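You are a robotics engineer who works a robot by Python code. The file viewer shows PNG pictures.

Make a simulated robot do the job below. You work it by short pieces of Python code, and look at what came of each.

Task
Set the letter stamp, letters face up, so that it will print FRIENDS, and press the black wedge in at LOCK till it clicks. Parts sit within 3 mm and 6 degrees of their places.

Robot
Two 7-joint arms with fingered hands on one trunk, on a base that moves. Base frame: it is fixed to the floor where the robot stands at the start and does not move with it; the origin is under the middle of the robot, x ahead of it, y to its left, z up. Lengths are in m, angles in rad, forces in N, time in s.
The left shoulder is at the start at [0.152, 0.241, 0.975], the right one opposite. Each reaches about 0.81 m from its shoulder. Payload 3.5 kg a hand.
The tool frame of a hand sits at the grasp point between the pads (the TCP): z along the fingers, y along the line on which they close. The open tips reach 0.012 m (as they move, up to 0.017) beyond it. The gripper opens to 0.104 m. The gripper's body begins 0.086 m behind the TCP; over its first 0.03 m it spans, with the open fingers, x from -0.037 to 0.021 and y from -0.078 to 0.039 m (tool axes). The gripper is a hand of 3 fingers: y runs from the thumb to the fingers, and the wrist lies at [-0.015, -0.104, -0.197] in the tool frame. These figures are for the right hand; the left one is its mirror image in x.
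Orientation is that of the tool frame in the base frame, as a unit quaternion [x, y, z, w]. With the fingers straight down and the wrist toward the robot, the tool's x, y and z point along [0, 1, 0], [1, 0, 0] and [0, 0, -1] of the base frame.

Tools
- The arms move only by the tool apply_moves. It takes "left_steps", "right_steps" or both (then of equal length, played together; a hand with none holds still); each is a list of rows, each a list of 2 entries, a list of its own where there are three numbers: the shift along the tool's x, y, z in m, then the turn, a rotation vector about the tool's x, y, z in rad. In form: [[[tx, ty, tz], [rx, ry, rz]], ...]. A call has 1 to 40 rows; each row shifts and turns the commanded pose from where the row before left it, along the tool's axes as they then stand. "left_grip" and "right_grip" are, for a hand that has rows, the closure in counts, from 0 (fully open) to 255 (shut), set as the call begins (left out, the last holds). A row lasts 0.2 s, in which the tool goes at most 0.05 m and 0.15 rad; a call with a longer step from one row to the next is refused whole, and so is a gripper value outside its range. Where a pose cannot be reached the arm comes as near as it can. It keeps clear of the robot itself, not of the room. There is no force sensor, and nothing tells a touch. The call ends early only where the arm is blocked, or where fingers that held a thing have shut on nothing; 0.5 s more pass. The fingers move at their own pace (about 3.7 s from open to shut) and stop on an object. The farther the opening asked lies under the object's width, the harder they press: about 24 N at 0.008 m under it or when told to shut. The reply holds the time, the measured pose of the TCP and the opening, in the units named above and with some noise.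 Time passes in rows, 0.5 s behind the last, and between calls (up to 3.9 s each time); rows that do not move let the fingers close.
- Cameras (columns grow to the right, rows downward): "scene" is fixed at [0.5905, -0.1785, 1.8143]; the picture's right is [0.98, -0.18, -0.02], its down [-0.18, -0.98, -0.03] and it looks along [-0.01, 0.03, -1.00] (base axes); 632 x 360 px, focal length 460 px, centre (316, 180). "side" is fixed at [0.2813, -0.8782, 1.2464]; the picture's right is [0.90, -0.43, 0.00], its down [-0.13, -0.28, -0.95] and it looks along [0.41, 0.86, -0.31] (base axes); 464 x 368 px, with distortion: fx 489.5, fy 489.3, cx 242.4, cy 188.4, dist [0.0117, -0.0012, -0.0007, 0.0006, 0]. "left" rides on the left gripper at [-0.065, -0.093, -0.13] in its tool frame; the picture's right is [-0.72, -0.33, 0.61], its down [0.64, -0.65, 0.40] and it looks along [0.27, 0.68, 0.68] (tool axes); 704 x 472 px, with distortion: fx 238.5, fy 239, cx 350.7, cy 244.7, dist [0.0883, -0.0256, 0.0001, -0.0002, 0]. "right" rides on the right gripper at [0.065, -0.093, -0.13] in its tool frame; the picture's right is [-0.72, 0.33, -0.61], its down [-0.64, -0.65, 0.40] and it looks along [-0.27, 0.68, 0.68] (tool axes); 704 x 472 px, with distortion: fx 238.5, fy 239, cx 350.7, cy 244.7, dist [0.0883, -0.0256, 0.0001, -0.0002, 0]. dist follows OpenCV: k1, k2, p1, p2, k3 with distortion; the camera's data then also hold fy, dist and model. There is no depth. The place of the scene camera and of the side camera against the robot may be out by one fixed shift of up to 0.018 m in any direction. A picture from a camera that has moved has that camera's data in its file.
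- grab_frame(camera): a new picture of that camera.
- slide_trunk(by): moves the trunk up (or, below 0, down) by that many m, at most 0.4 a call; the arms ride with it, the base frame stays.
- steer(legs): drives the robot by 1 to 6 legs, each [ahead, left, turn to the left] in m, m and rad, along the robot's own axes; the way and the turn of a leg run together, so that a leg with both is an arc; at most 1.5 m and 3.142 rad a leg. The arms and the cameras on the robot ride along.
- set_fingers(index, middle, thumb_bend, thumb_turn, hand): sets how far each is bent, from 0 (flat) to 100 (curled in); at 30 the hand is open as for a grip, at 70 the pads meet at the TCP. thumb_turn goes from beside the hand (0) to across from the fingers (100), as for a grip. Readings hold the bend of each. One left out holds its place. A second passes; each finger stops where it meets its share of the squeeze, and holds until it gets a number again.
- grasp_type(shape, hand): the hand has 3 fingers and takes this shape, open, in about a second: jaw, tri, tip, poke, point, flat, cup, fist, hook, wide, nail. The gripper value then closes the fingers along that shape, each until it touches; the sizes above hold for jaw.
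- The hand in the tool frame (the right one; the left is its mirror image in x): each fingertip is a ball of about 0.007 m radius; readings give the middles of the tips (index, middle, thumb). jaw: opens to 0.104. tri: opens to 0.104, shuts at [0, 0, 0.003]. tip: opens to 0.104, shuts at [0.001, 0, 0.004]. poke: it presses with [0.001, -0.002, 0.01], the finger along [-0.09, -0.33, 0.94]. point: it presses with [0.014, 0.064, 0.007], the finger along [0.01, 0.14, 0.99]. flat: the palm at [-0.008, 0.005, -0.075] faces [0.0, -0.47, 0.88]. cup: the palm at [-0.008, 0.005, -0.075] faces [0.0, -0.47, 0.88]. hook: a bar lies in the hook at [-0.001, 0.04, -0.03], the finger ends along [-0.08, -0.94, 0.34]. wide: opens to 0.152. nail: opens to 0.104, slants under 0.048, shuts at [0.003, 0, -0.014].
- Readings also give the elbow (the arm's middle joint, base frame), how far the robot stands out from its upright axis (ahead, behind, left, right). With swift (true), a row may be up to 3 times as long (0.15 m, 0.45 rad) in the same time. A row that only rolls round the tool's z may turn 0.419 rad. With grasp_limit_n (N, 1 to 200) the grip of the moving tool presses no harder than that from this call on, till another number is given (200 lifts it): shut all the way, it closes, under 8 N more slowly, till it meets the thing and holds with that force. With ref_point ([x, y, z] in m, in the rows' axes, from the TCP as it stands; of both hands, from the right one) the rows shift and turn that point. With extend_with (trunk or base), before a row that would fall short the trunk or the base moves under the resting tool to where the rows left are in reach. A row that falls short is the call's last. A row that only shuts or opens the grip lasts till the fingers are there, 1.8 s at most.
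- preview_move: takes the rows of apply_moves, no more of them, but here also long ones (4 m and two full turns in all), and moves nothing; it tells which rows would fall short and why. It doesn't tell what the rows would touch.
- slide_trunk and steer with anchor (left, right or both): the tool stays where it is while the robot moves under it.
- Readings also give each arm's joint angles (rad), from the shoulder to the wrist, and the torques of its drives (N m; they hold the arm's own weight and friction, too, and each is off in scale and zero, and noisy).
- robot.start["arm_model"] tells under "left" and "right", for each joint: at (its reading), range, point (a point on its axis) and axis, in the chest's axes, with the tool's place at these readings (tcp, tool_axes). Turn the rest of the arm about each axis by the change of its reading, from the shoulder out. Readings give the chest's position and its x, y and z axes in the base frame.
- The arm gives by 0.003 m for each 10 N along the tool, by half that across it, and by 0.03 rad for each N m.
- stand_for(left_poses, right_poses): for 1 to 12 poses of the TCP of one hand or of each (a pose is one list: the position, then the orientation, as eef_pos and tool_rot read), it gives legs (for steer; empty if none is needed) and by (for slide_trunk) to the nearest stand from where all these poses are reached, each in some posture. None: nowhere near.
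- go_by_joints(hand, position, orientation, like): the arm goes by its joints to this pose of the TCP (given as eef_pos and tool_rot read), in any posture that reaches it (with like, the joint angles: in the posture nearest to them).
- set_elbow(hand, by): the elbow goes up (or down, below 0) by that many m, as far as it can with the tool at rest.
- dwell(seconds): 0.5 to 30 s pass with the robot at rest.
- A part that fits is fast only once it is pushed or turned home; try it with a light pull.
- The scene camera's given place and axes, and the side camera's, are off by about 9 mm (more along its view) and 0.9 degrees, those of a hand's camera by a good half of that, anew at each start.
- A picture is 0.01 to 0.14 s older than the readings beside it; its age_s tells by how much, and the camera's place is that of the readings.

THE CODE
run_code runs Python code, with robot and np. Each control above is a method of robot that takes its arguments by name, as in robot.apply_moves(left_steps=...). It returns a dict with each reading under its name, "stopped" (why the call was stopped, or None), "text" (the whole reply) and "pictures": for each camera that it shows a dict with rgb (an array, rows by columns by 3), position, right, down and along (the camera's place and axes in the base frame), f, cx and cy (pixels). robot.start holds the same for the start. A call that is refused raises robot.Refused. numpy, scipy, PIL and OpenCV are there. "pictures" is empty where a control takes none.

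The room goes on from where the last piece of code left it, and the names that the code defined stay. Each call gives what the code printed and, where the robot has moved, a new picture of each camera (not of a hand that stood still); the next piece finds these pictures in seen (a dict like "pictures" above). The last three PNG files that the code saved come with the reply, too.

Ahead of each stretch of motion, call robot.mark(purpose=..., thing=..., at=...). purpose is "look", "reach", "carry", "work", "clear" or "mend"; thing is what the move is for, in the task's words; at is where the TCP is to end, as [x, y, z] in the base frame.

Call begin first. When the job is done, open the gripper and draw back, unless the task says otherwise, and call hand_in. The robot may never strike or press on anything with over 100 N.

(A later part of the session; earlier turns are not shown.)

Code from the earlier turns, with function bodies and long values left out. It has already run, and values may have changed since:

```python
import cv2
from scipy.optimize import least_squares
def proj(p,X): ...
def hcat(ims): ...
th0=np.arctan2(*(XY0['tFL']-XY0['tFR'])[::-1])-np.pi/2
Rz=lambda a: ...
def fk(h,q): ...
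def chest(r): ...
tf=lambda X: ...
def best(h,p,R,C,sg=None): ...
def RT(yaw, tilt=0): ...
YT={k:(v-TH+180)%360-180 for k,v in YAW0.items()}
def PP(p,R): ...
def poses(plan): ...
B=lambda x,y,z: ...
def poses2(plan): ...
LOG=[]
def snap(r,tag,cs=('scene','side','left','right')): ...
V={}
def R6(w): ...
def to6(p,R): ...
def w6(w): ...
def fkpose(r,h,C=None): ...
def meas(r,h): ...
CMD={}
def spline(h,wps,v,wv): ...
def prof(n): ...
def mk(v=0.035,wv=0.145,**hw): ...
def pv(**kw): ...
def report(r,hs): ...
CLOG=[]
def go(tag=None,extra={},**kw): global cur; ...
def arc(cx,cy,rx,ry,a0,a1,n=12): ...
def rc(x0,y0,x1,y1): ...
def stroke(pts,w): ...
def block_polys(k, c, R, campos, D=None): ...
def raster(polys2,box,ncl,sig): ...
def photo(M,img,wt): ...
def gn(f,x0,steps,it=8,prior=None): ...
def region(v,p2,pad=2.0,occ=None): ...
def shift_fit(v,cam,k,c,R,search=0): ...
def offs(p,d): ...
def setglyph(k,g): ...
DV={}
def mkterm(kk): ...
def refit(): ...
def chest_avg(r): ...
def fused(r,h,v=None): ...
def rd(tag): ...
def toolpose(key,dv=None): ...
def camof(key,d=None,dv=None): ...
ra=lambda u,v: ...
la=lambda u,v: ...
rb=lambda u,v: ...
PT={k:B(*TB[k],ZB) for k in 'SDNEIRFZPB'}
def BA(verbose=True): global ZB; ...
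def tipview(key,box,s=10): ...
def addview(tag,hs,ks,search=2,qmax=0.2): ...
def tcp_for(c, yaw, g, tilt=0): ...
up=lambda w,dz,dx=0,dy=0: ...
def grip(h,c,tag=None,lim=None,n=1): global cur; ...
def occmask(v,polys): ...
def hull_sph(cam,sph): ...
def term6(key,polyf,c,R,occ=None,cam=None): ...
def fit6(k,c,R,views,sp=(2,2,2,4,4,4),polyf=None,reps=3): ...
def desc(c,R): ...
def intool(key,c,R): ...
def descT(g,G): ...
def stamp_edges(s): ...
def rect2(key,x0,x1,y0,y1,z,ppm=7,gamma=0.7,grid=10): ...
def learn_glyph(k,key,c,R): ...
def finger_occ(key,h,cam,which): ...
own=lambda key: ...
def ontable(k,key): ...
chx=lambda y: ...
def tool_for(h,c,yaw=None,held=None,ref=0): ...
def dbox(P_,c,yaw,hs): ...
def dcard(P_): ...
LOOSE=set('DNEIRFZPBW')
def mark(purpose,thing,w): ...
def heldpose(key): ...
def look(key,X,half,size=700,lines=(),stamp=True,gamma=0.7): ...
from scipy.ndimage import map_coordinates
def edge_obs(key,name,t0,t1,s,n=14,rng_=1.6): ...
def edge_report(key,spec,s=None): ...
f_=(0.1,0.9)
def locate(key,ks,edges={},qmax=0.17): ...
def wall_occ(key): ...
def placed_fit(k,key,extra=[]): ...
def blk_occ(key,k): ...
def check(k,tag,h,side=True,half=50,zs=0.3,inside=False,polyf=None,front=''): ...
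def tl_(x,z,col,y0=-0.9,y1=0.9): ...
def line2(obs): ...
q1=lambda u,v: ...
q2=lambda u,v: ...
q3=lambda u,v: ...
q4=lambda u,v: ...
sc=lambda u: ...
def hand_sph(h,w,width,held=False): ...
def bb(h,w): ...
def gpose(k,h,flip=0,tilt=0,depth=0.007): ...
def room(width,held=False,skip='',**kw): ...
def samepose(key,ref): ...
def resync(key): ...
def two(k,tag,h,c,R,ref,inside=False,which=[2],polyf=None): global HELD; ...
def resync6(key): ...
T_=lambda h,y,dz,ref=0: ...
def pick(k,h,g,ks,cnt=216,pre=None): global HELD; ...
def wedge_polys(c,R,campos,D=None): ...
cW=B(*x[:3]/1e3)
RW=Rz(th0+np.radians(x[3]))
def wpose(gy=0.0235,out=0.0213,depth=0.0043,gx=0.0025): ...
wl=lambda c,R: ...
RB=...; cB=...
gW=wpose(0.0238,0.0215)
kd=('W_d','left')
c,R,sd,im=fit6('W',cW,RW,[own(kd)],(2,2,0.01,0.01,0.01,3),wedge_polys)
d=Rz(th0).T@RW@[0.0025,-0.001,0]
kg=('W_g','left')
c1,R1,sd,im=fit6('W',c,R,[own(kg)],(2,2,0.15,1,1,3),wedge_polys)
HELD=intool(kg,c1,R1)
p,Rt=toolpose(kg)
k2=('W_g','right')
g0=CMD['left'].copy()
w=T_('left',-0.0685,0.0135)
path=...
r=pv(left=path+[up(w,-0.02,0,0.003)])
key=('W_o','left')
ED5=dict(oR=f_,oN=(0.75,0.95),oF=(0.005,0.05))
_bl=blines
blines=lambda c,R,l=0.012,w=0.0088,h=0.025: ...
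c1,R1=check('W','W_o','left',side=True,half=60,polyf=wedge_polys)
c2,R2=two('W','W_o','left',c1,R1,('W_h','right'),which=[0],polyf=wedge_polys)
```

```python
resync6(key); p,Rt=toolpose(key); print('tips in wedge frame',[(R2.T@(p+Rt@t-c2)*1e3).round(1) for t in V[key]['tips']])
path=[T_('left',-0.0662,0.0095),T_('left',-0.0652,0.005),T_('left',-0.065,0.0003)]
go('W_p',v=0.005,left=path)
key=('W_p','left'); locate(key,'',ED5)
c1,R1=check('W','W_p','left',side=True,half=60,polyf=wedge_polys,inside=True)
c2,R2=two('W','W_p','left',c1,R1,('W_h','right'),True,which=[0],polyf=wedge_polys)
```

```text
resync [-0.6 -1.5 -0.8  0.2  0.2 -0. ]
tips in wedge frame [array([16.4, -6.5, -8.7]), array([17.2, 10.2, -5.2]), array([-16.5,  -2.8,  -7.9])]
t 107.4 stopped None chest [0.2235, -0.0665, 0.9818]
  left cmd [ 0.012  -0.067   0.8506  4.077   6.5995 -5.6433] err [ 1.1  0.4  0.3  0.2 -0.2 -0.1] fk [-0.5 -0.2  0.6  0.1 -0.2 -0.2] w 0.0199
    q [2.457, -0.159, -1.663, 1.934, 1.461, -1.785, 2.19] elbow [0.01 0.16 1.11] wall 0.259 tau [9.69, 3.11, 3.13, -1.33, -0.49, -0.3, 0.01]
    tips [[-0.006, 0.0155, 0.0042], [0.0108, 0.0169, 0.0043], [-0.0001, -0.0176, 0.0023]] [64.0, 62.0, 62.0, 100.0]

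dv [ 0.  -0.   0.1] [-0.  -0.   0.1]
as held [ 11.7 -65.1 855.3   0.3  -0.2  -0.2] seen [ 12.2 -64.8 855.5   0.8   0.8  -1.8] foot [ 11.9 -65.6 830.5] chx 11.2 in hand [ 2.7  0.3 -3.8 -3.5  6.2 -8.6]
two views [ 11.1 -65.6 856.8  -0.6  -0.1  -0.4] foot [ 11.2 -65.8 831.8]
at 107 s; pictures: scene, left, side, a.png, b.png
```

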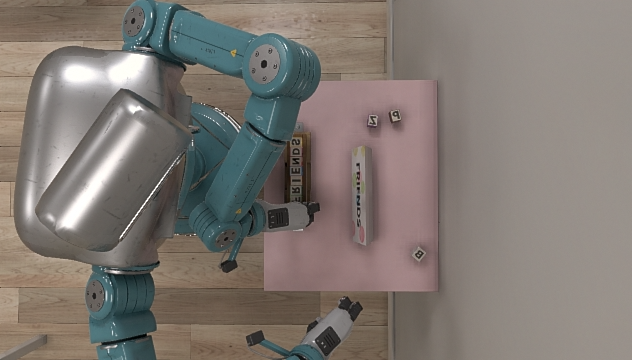

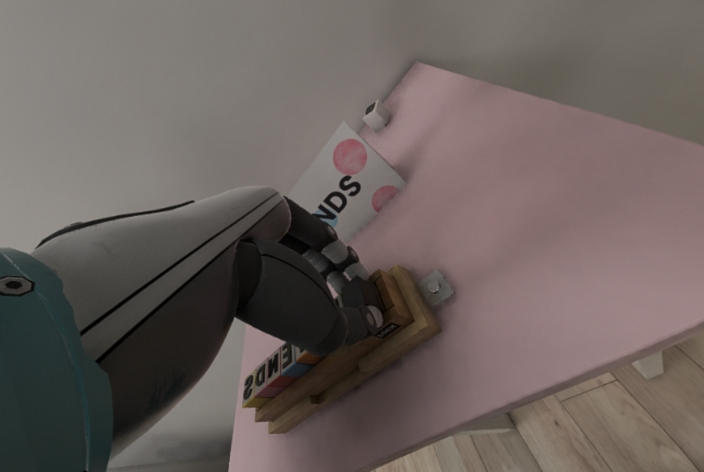

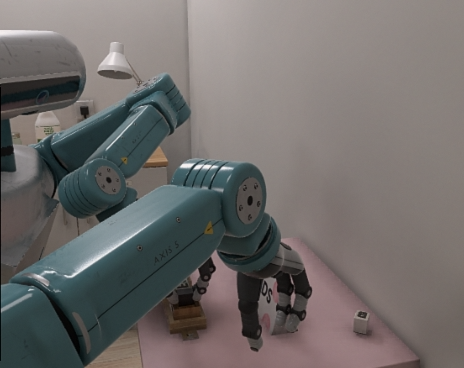

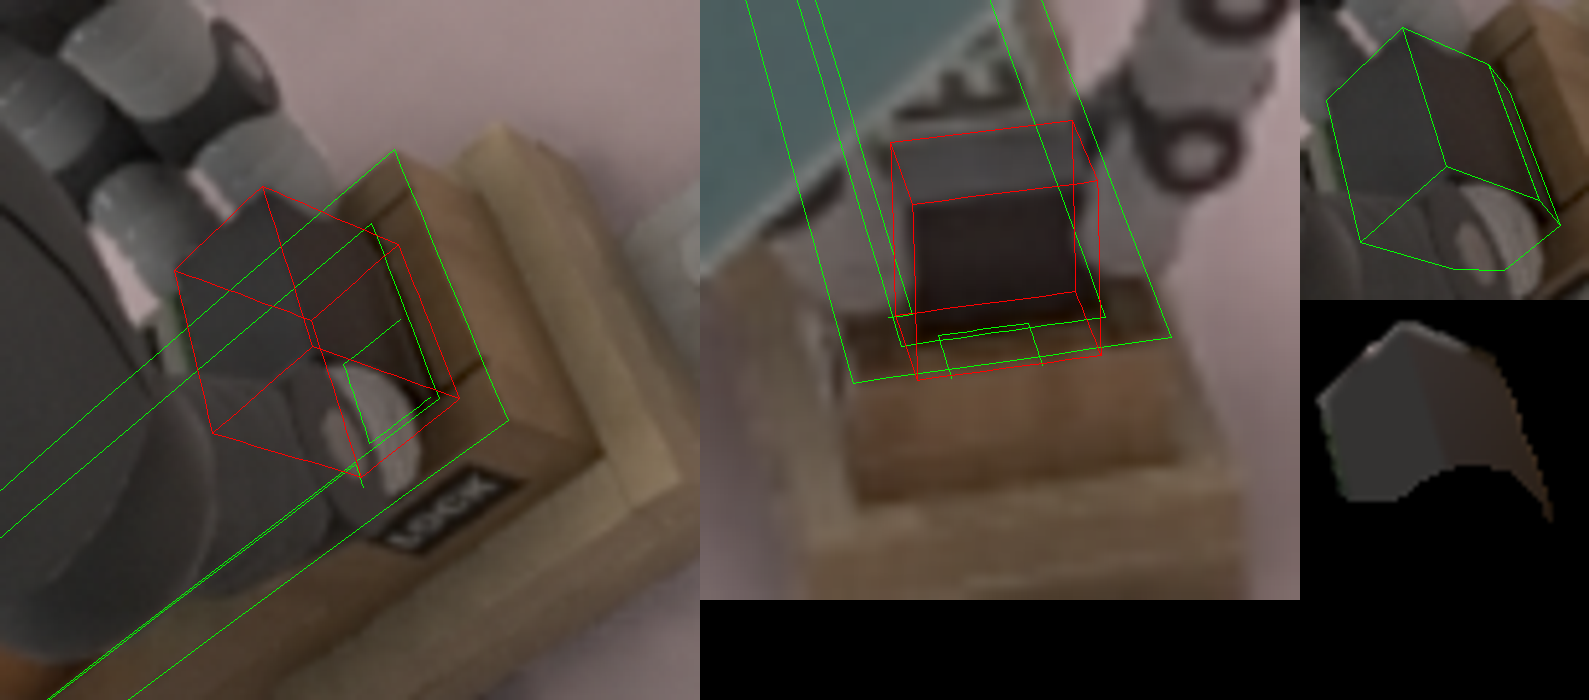

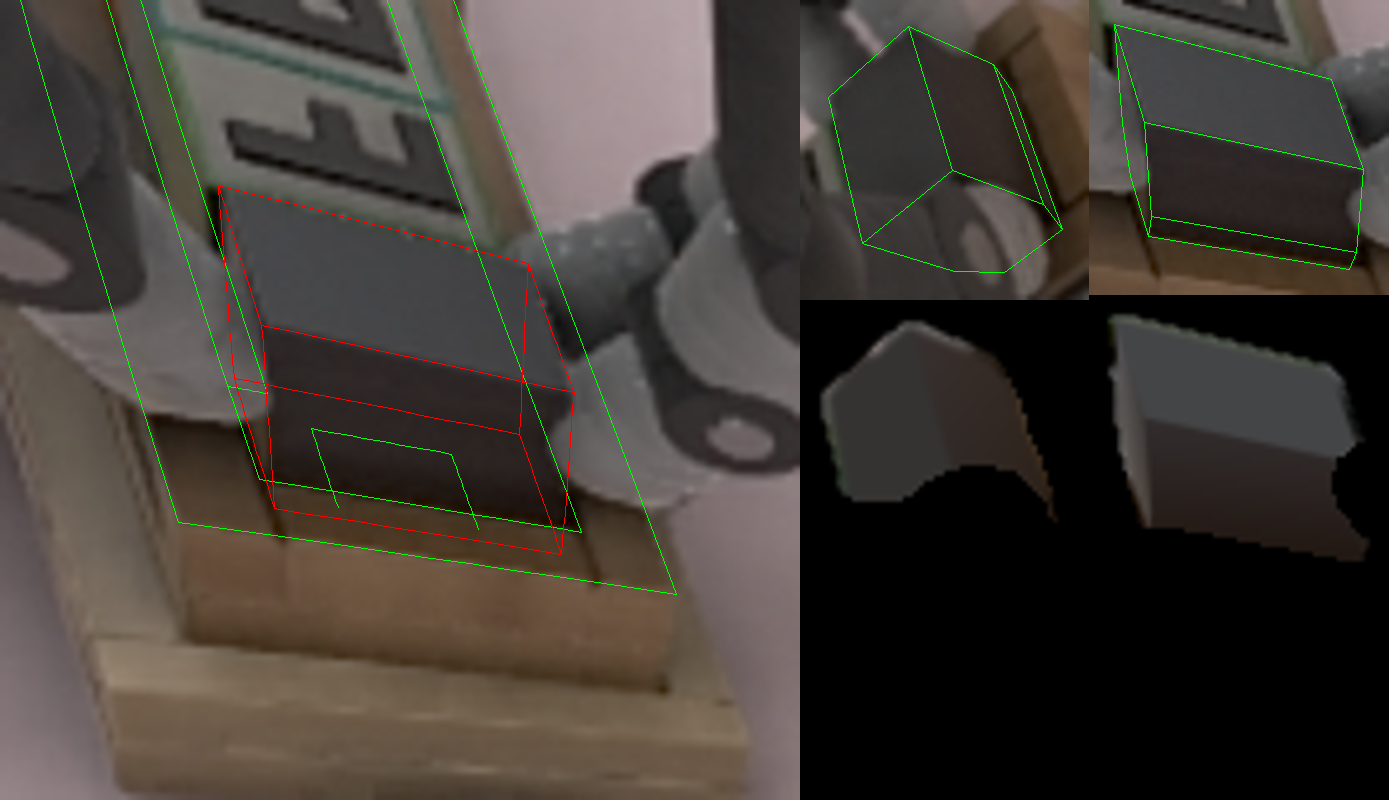

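```python
resync6(key); w=CMD['left'].copy()
press=lambda z,yaw=2,tilt=0,pitch=-8,tip=(-0.001,-0.002,0.01):np.r_[tf(B(0.0112,-0.0654,z)-R6(w6([0,0,0,yaw,tilt,pitch]))@np.array(tip)),yaw,tilt,pitch]
wh=press(0.868); print(w,wh)
path=[up(w,0.016),wh]
r=pv(v=0.015,left=path+[press(0.842)]); assert 'every row is in reach' in r['text']
mark('clear','black wedge',wh); grip('left',160,'W_r')
go('W_u',v=0.015,left=path)
def wfit(tag,own_=True,occ2=[]):
    k1=(tag,'left'); k2=(tag,'right'); samepose(k2,('W_h','right')); vs=[(k2,wall_occ(k2)+finger_occ(k2,'left',camof(k2),occ2))]
    if own_: locate(k1,'',ED5); vs.append((k1,own(k1)[1]+wall_occ(k1)+finger_occ(k1,'left',camof(k1),occ2)))
    c,R,sd,im=fit6('W',c2,R2,vs,(2,2,4,2,2,3),wedge_polys); print(tag,'wedge',desc(c,R))
    hcat([look(k2,B(0.011,-0.065,0.845),60,700,blines(c,R)),look(k1,B(0.011,-0.065,0.845),55,700,blines(c,R))]).save('a.png'); return c,R
c2,R2=wfit('W_u')
mark('work','black wedge',press(0.851))
cur=robot.grasp_type(shape='poke',hand='left'); LOG.append(cur); CLOG.append(('W_k',{a:CMD[a].copy() for a in CMD},cur)); report(cur,['left']); snap(cur,'W_k')
```

```text
resync [ 0.5 -0.1  0.8  0.1 -0.2 -0.1]
[ 0.0125 -0.0671  0.8514  4.2099  6.437  -5.7924] [ 0.0118 -0.0644  0.8782  2.      0.     -8.    ]
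6 rows: every row is in reach
left fingertips at the last pose, as now bent (base frame): [[0.513, -0.223, 0.851], [0.518, -0.207, 0.851], [0.481, -0.212, 0.847]]
t 108.8 stopped None chest [0.2235, -0.0665, 0.9818]
  left cmd [ 0.0125 -0.0671  0.8514  4.2099  6.437  -5.7924] err [ 0.4  0.5 -0.7  0.  -0.   0. ] fk [-1.1 -0.1 -0.5 -0.   0.   0. ] w 0.037
    q [2.456, -0.159, -1.663, 1.934, 1.461, -1.785, 2.19] elbow [0.01 0.16 1.11] wall 0.258 tau [10.24, 3.58, 3.28, -1.69, -0.44, -0.4, -0.04]
    tips [[-0.006, 0.0276, 0.0042], [0.0103, 0.0263, 0.0043], [-0.0002, -0.0262, 0.0027]] [55.0, 55.0, 56.0, 100.0]
t 110.0 stopped None chest [0.2235, -0.0665, 0.9818]
  left cmd [ 0.0118 -0.0644  0.8782  2.      0.     -8.    ] err [-0.4  0.3  0.9 -0.4 -0.1  0.2] fk [-0.4  0.6  0.4 -0.3 -0.   0.2] w 0.0372
    q [2.489, -0.068, -1.599, 2.044, 1.414, -1.765, 2.229] elbow [0.01 0.18 1.13] wall 0.256 tau [10.27, 3.6, 3.4, -1.84, -0.5, -0.26, -0.07]
    tips [[-0.006, 0.0276, 0.0042], [0.0114, 0.0273, 0.0037], [-0.0002, -0.0262, 0.0027]] [55.0, 55.0, 56.0, 100.0]

dv [-0.2 -0.6 -0.3] [-0.  0. -0.]
W_u wedge [ 10.7 -61.3 853.6  -0.8   0.2  -2.4]
t 111.6 stopped None chest [0.2234, -0.0665, 0.9818]
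  left cmd [ 0.0118 -0.0644  0.8782  2.      0.     -8.    ] err [-0.6  0.2  0.7 -0.3  0.   0.3] fk [-1.2  0.4  0.  -0.3  0.1  0.2] w 0.0001
    q [2.489, -0.07, -1.599, 2.044, 1.415, -1.765, 2.229] elbow [0.01 0.18 1.13] wall 0.256 tau [10.23, 3.59, 3.29, -1.78, -0.42, -0.36, -0.07]
    tips [[-0.0026, 0.006, 0.0041], [0.0089, -0.0035, -0.0424], [-0.0115, 0.0016, -0.039]] [68.0, 90.0, 100.0, 94.0]
at 112 s; pictures: scene, left, side, a.png
```

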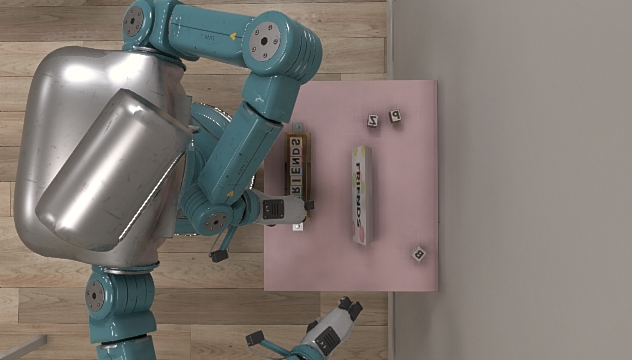

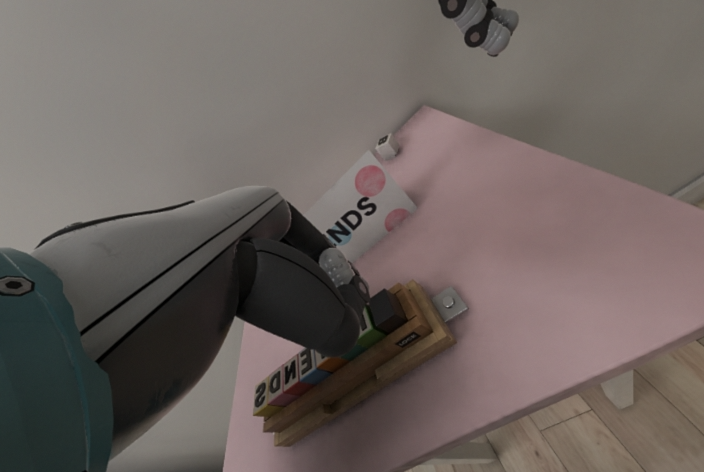

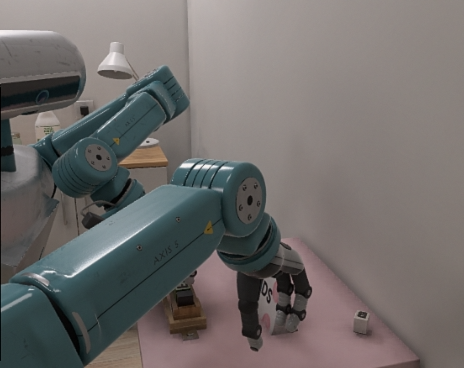

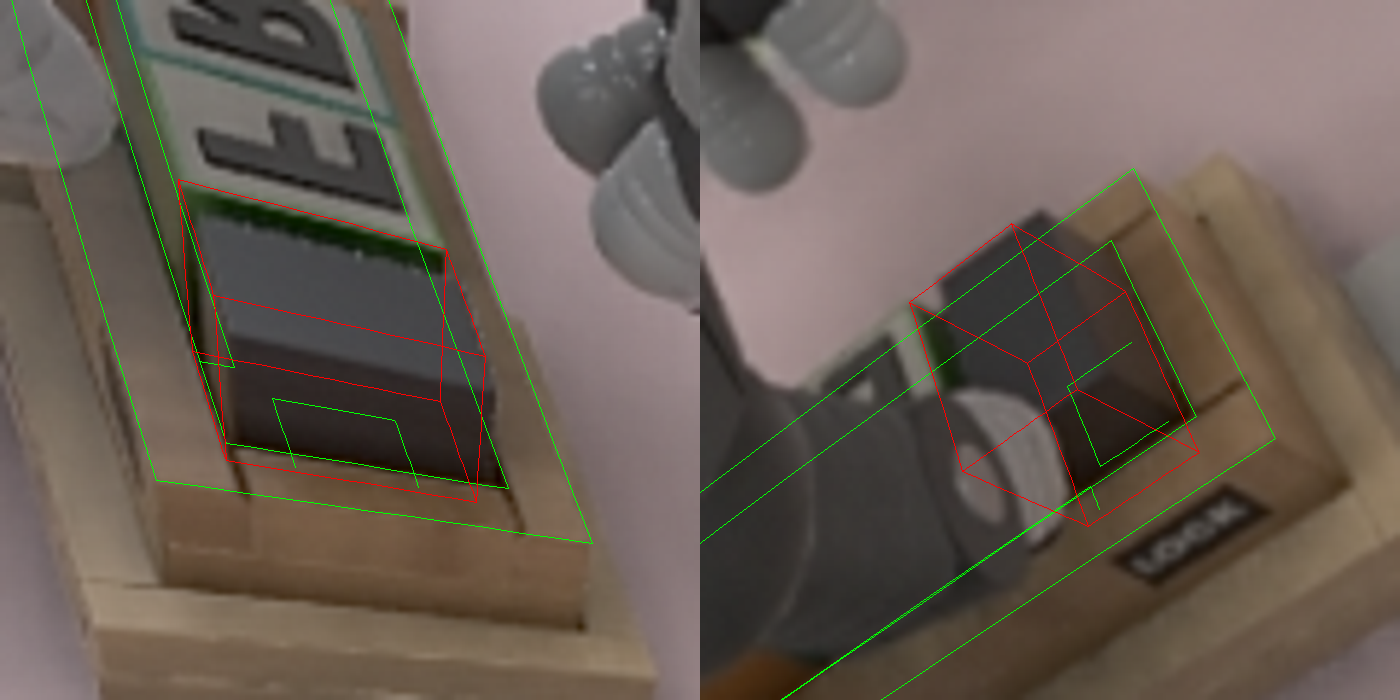

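```python
samepose(('W_k','left'),('W_u','left'))
def wfit(tag,c0,occ1=[],occ2=[],loc=True,own_=True):
    k1=(tag,'left'); k2=(tag,'right'); samepose(k2,('W_h','right')); vs=[(k2,wall_occ(k2)+finger_occ(k2,'left',camof(k2),occ2))]
    if loc: locate(k1,'',ED5)
    if own_: vs.append((k1,wall_occ(k1)+finger_occ(k1,'left',camof(k1),occ1)))
    c,R,sd,im=fit6('W',B(*c0),Rz(th0),vs,(1,1,2,1.5,1.5,2),wedge_polys); print(tag,'wedge',desc(c,R))
    hcat([look(k2,B(0.011,-0.065,0.845),60,700,blines(c,R)),look(k1,B(0.011,-0.065,0.845),55,700,blines(c,R))]).save('a.png'); return c,R
c2,R2=wfit('W_u',(0.011,-0.0655,0.8525),[2],loc=False)
c2,R2=wfit('W_k',(0.011,-0.0655,0.8525),loc=False)
hcat([look((t_,'right'),B(0.011,-0.065,0.845),50,500,stamp=False) for t_ in('W_p','W_r','W_k')]).save('b.png')
```

```text
W_u wedge [ 11.1 -65.7 853.1  -1.3   0.5   1.1]
W_k wedge [ 11.  -66.1 853.5  -1.3   0.4   0.8]
at 112 s; pictures: a.png, b.png
```

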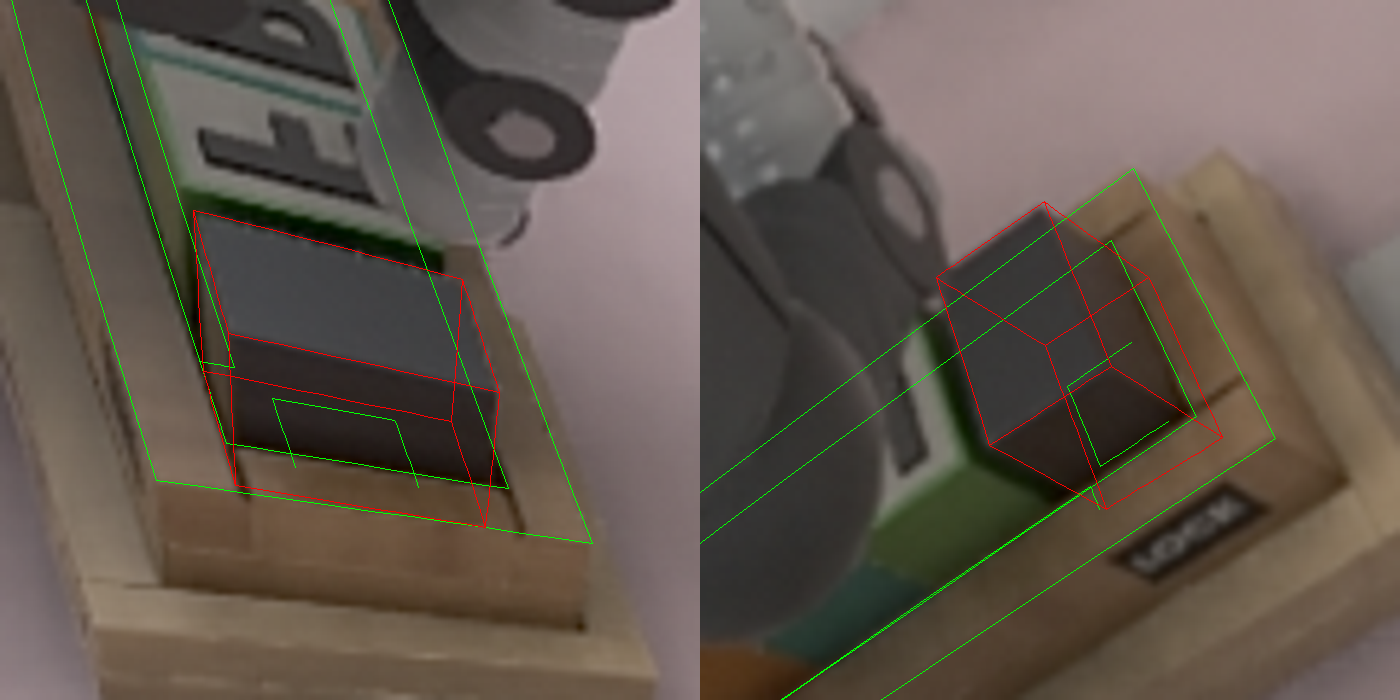

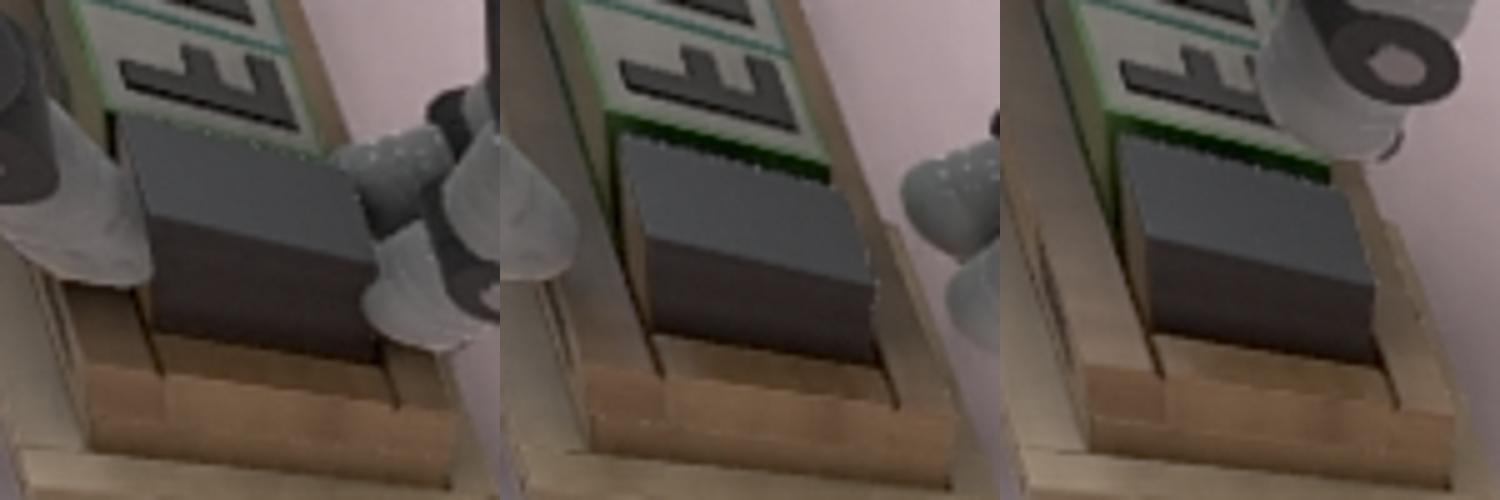

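```python
resync(('W_k','left'))
tip=V[('W_k','left')]['tips'][0]
pz=lambda z:press(z+0.007,tip=tip)+[0,-0.0003,0,0,0,0]
mark('work','black wedge',pz(0.8513))
try:
    go('W_x',v=0.005,left=[pz(0.858),pz(0.852),pz(0.8433)])
except RuntimeError as e: print(e)
c2,R2=wfit('W_x',(0.011,-0.0655,0.8515),occ2=[0],own_=False)
hcat([look((t_,'right'),B(0.011,-0.065,0.845),50,700,stamp=False) for t_ in('W_k','W_x')]).save('b.png')
```

```text
resync [-0.2  0.3  0.5]
t 113.4 stopped None chest [0.2226, -0.0663, 0.9818]
  left cmd [ 0.0046 -0.0633  0.8535  2.      0.     -8.    ] err [ 0.5 -0.5  8.9  0.  -0.5 -0.5] fk [-0.7 -0.4  7.5 -0.  -0.5 -0.5] w 0.0001
    q [2.464, -0.096, -1.628, 2.079, 1.382, -1.768, 2.302] elbow [0.01 0.18 1.12] wall 0.255 tau [3.77, -0.36, -0.23, 0.38, 1.07, 1.62, -0.13]
    tips [[-0.0017, 0.0003, 0.0028], [0.0085, -0.0025, -0.0469], [-0.0062, -0.0029, -0.0403]] [71.0, 93.0, 100.0, 100.0]

dv [-0.   0.2 -0.2] [ 0.2  0.  -0.3]
W_x wedge [ 11.1 -67.5 852.6  -1.1   0.5   0.1]
at 113 s; pictures: scene, left, side, a.png, b.png
```

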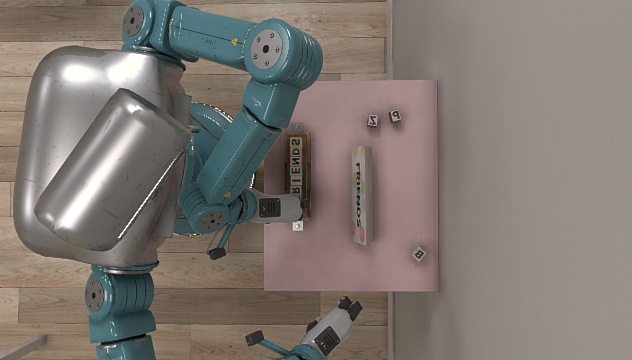

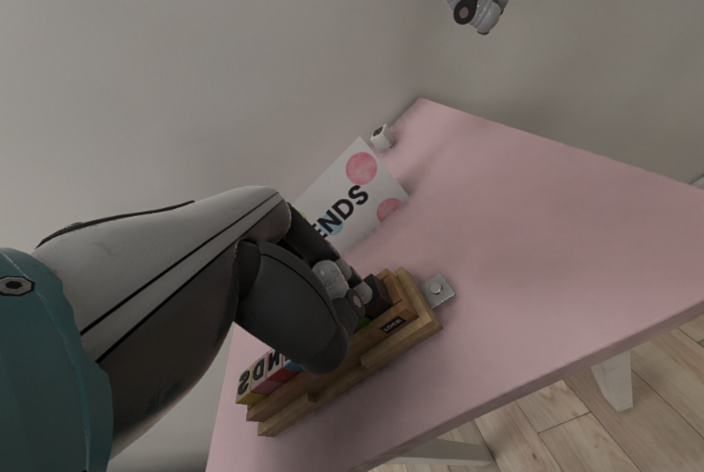

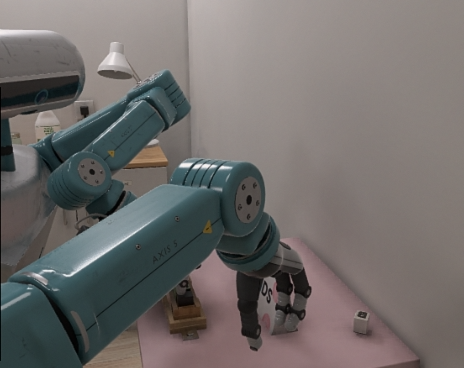

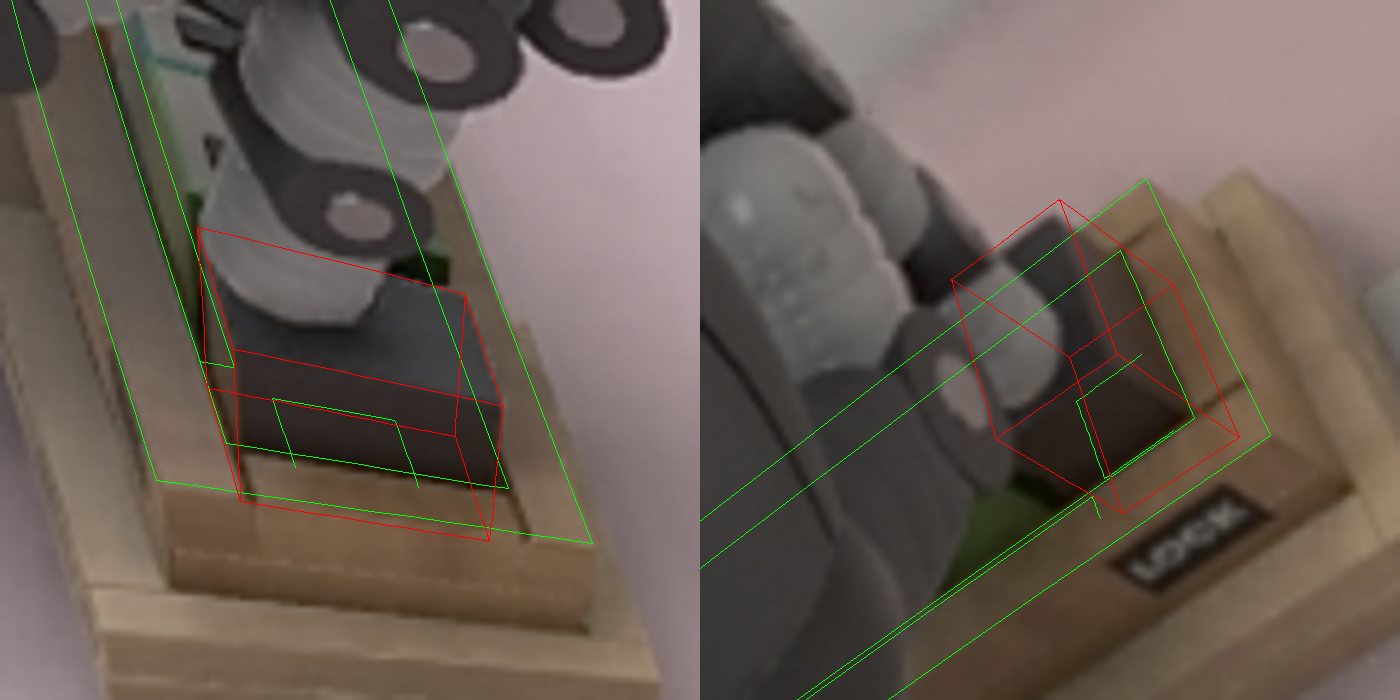

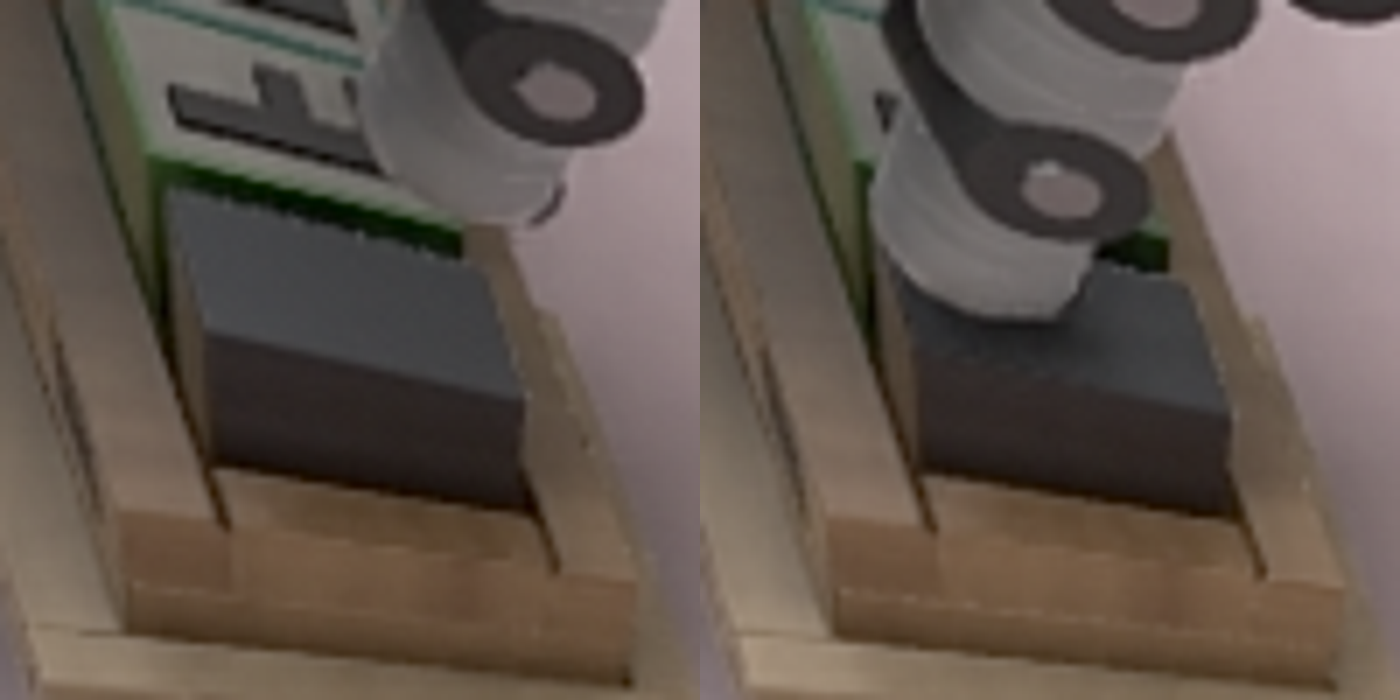

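```python
def force(r1,r0,h='left'):
    q=r1[h+'_joint angles']; x,R,P_,A_=fk(h,q); C=chest(r1); J=np.cross(A_,x-P_)@C[1].T@Rz(th0)
    dt=np.array(r1[h+'_joint torques'])-r0[h+'_joint torques']; w=1/np.array([0.6,0.6,0.3,0.3,0.1,0.1,0.1]); return np.linalg.lstsq(J*w[:,None],dt*w,rcond=None)[0]
print('force on the wedge',force(rd('W_x'),rd('W_k')))
def shift(a,b,box):
    A=V[a]['f32'].mean(2).astype(np.float32); Bm=V[b]['f32'].mean(2).astype(np.float32); yy,xx=np.mgrid[box[1]:box[3],box[0]:box[2]].astype(float)
    A=cv2.GaussianBlur(A,(0,0),0.7); Bm=cv2.GaussianBlur(Bm,(0,0),0.7)
    s=least_squares(lambda d:(map_coordinates(Bm,[yy+d[1],xx+d[0]],order=3)*d[2]+d[3]-A[box[1]:box[3],box[0]:box[2]]).ravel(),[0.3,0.8,1,0.1],diff_step=1e-2); return s.x[:2].round(2)
cam=camof(('W_k','right'))
for nm,X,hw in[('wedge top corner',B(0.021,-0.0745,0.853),6),('stamp corner',B(0.030,-0.0825,0.8367),6),('cradle corner',B(0.0395,-0.0892,0.818),6),('screw',B(0.0115,-0.101,0.802),9)]:
    u,v_=proj(cam,X)[0].round().astype(int); print(nm,shift(('W_k','right'),('W_x','right'),(u-hw,v_-hw,u+hw,v_+hw)),'px per mm down',(proj(cam,X-[0,0,0.001])-proj(cam,X))[0].round(2))
k1=('W_x','left'); k2=('W_x','right'); locate(k2,'B',dict(oR=f_,oF=(0.005,0.1),oN=(0.005,0.3)))
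p,Rt=toolpose(k1); t0=V[k1]['tips'][0]
fo=lambda k:[hull_sph(camof(k),[(p+Rt@t0,0.008),(p+Rt@(t0+[0,0.012,-0.01]),0.0105),(p+Rt@(t0+[0,0.03,-0.035]),0.011)])]
u,v_=proj(camof(k1),B(0.011,-0.065,0.845))[0]; bx=np.round([u-55,v_-55]); th=[np.array([(700,250),(960,300),(1020,420),(1020,490),(900,620),(700,620)])*110/700+bx]
c,R,sd,im=fit6('W',B(0.011,-0.066,0.852),Rz(th0),[(k1,wall_occ(k1)+fo(k1)+th),(k2,wall_occ(k2)+fo(k2))],(1,1,2,1.5,1.5,2),wedge_polys); print(desc(c,R))
hcat([look(k1,B(0.011,-0.065,0.845),40,700,blines(c,R)),im]).save('a.png')
```

```text
force on the wedge [ -0.0958  -3.2426 -18.8295]
wedge top corner [0.89 2.07] px per mm down [-0.07  1.03]
stamp corner [0.98 0.98] px per mm down [-0.12  0.85]
cradle corner [0.5  0.45] px per mm down [-0.15  0.71]
screw [1.28 0.56] px per mm down [-0.05  0.69]
right B [0.33 0.4 ] 0.12 | 
dv [-0.2  0.3 -0.2] [0.  0.2 0.2]
[ 11.2 -65.9 851.2  -0.3   0.1  -1.5]
at 113 s; pictures: a.png
```

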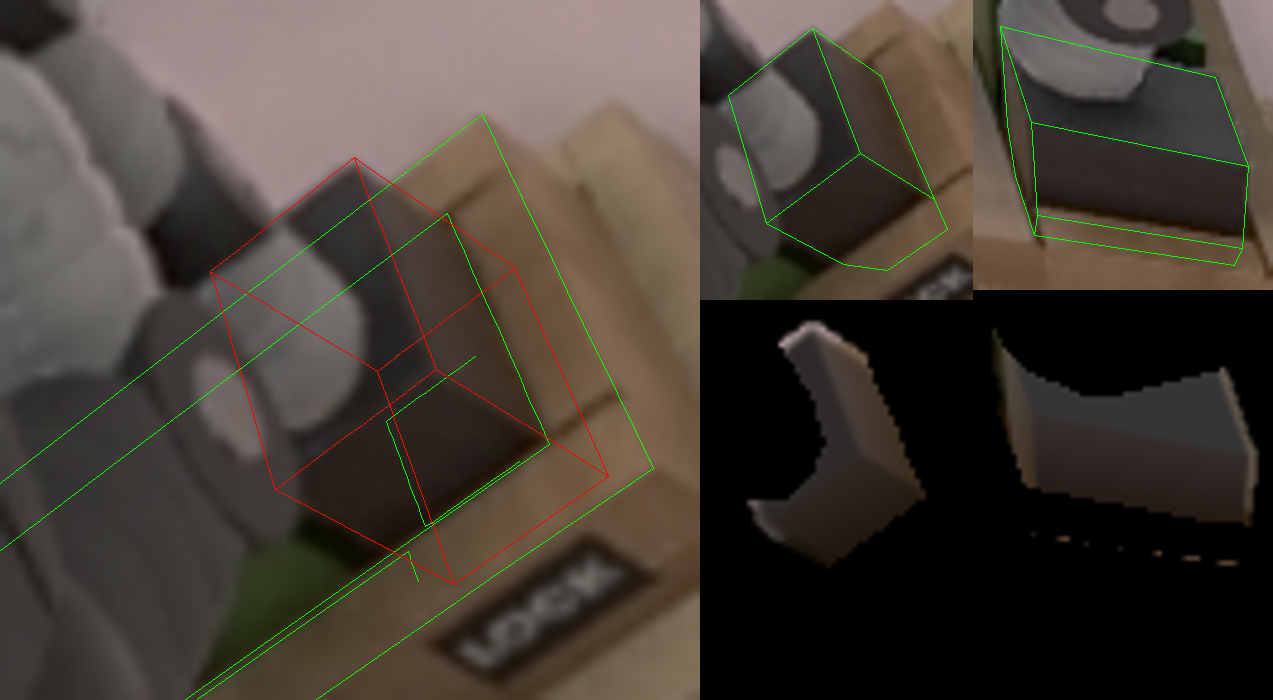

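```python
try:
    go('W_y',v=0.004,left=[up(CMD['left'],-0.004)])
except RuntimeError as e: print(e)
print('force on the wedge',force(rd('W_y'),rd('W_k')))
def shifts(a,b):
    for nm,X,hw in[('wedge top corner',B(0.021,-0.0745,0.853),6),('stamp corner',B(0.030,-0.0825,0.8367),6),('stamp corner near',B(-0.008,-0.0825,0.8367),6),('cradle corner',B(0.0395,-0.0892,0.818),6),('cradle corner near',B(-0.0167,-0.0892,0.818),6)]:
        u,v_=proj(cam,X)[0].round().astype(int); print(' ',nm,shift((a,'right'),(b,'right'),(u-hw,v_-hw,u+hw,v_+hw)))
shifts('W_k','W_x'); print(); shifts('W_k','W_y')
hcat([look((t_,'right'),B(0.011,-0.065,0.845),50,700,stamp=False) for t_ in('W_x','W_y')]).save('b.png')
```

```text
t 114.5 stopped None chest [0.2222, -0.0658, 0.9817]
  left cmd [ 0.0046 -0.0633  0.8495  2.      0.     -8.    ] err [-0.4  0.2 11.5 -0.1 -0.7 -0.9] fk [ 0.1  0.3  9.9  0.1 -0.6 -0.8] w 0.0001
    q [2.461, -0.098, -1.634, 2.08, 1.375, -1.77, 2.307] elbow [0.01 0.17 1.12] wall 0.255 tau [1.1, -2.24, -1.55, 0.78, 1.71, 3.01, -0.24]
    tips [[-0.0019, -0.001, 0.0032], [0.0085, -0.0025, -0.0469], [-0.0062, -0.0029, -0.0403]] [71.0, 93.0, 100.0, 100.0]
force on the wedge [ -0.5473  -6.4562 -28.2195]
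  wedge top corner [0.89 2.07]
  stamp corner [0.98 0.98]
  stamp corner near [1.04 0.92]
  cradle corner [0.5  0.45]
  cradle corner near [1.09 0.44]

  wedge top corner [2.02 2.83]
  stamp corner [2.32 1.86]
  stamp corner near [2.4  1.67]
  cradle corner [1.71 1.04]
  cradle corner near [2.49 1.01]
at 115 s; pictures: scene, side, b.png
```

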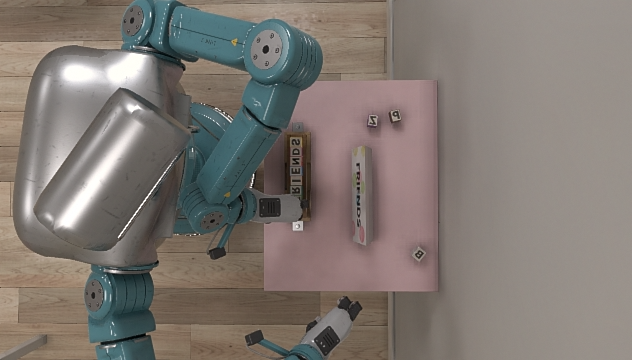

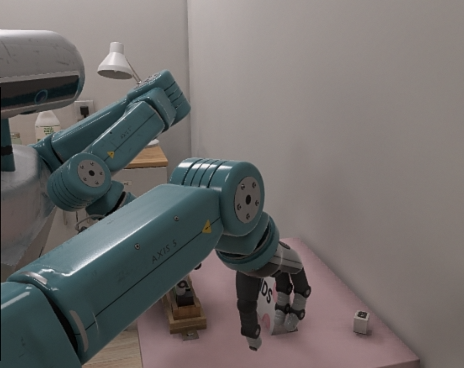

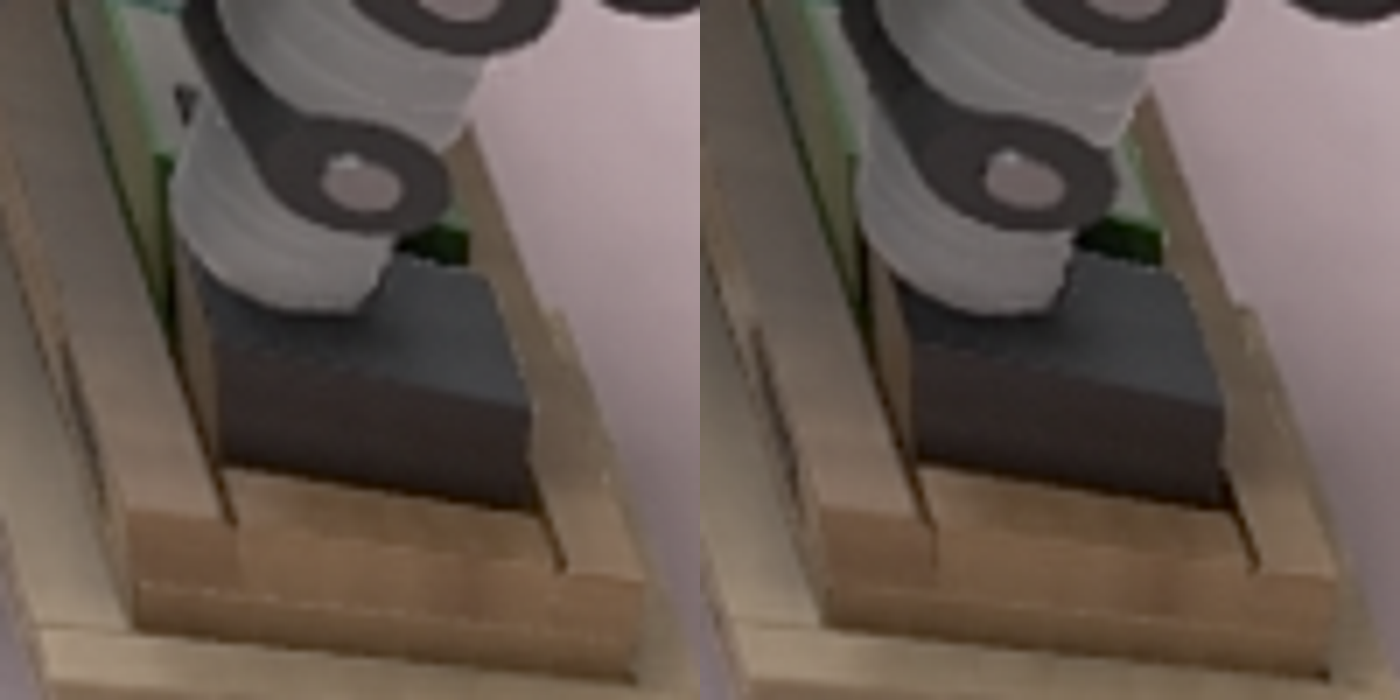

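```python
wt=w6([0.0112,-0.0635,0.850,0.2,0,0])
mark('reach','black wedge',wt)
go('W_l',v=0.015,left=[up(CMD['left'],0.019),up(wt,0.025)])
cur=robot.set_fingers(index=55,middle=52,thumb_bend=55,thumb_turn=100,hand='left'); LOG.append(cur); CLOG.append(('W_f',{a:CMD[a].copy() for a in CMD},cur)); report(cur,['left']); snap(cur,'W_f')
shifts('W_k','W_l')
c2,R2=wfit('W_f',(0.011,-0.0658,0.852),[2])
hcat([look((t_,'right'),B(0.011,-0.05,0.845),70,750,stamp=False) for t_ in('W_u','W_f')]).save('b.png')
```

```text
t 116.1 stopped None chest [0.2255, -0.0673, 0.9801]
  left cmd [ 0.0112 -0.0635  0.875   0.2     0.     -0.    ] err [-0.5  0.3 -0.3 -0.3  0.   0. ] fk [ 0.1 -0.5 -0.7 -0.3  0.   0. ] w 0.0001
    q [2.454, -0.009, -1.573, 2.007, 1.477, -1.7, 2.119] elbow [0.02 0.2  1.12] wall 0.244 tau [9.98, 2.81, 3.37, -1.59, -0.5, -0.23, 0.0]
    tips [[-0.0019, -0.0003, 0.0026], [0.0085, -0.0025, -0.0469], [-0.0062, -0.0029, -0.0403]] [71.0, 93.0, 100.0, 100.0]
t 117.4 stopped None chest [0.2255, -0.0673, 0.9801]
  left cmd [ 0.0112 -0.0635  0.875   0.2     0.     -0.    ] err [-0.5  0.3 -0.6 -0.3  0.   0. ] fk [-0.  -0.5 -0.7 -0.3 -0.  -0.1] w 0.0209
    q [2.454, -0.009, -1.573, 2.009, 1.475, -1.7, 2.121] elbow [0.02 0.2  1.12] wall 0.244 tau [10.46, 2.71, 3.42, -1.83, -0.46, -0.22, -0.04]
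    tips [[-0.0049, 0.0118, 0.0064], [0.01, 0.0009, -0.0338], [-0.0063, -0.0009, -0.0268]] [61.0, 85.0, 100.0, 100.0]
  wedge top corner [0.28 1.75]
  stamp corner [-0.13  0.7 ]
  stamp corner near [0.03 0.48]
  cradle corner [-0.05  0.26]
  cradle corner near [0.13 0.21]

dv [-0.2 -0.1 -0.1] [ 0.  0. -0.]
W_f wedge [ 11.  -66.1 851.9  -1.1   0.2   0.5]
at 117 s; pictures: scene, left, side, a.png, b.png
```

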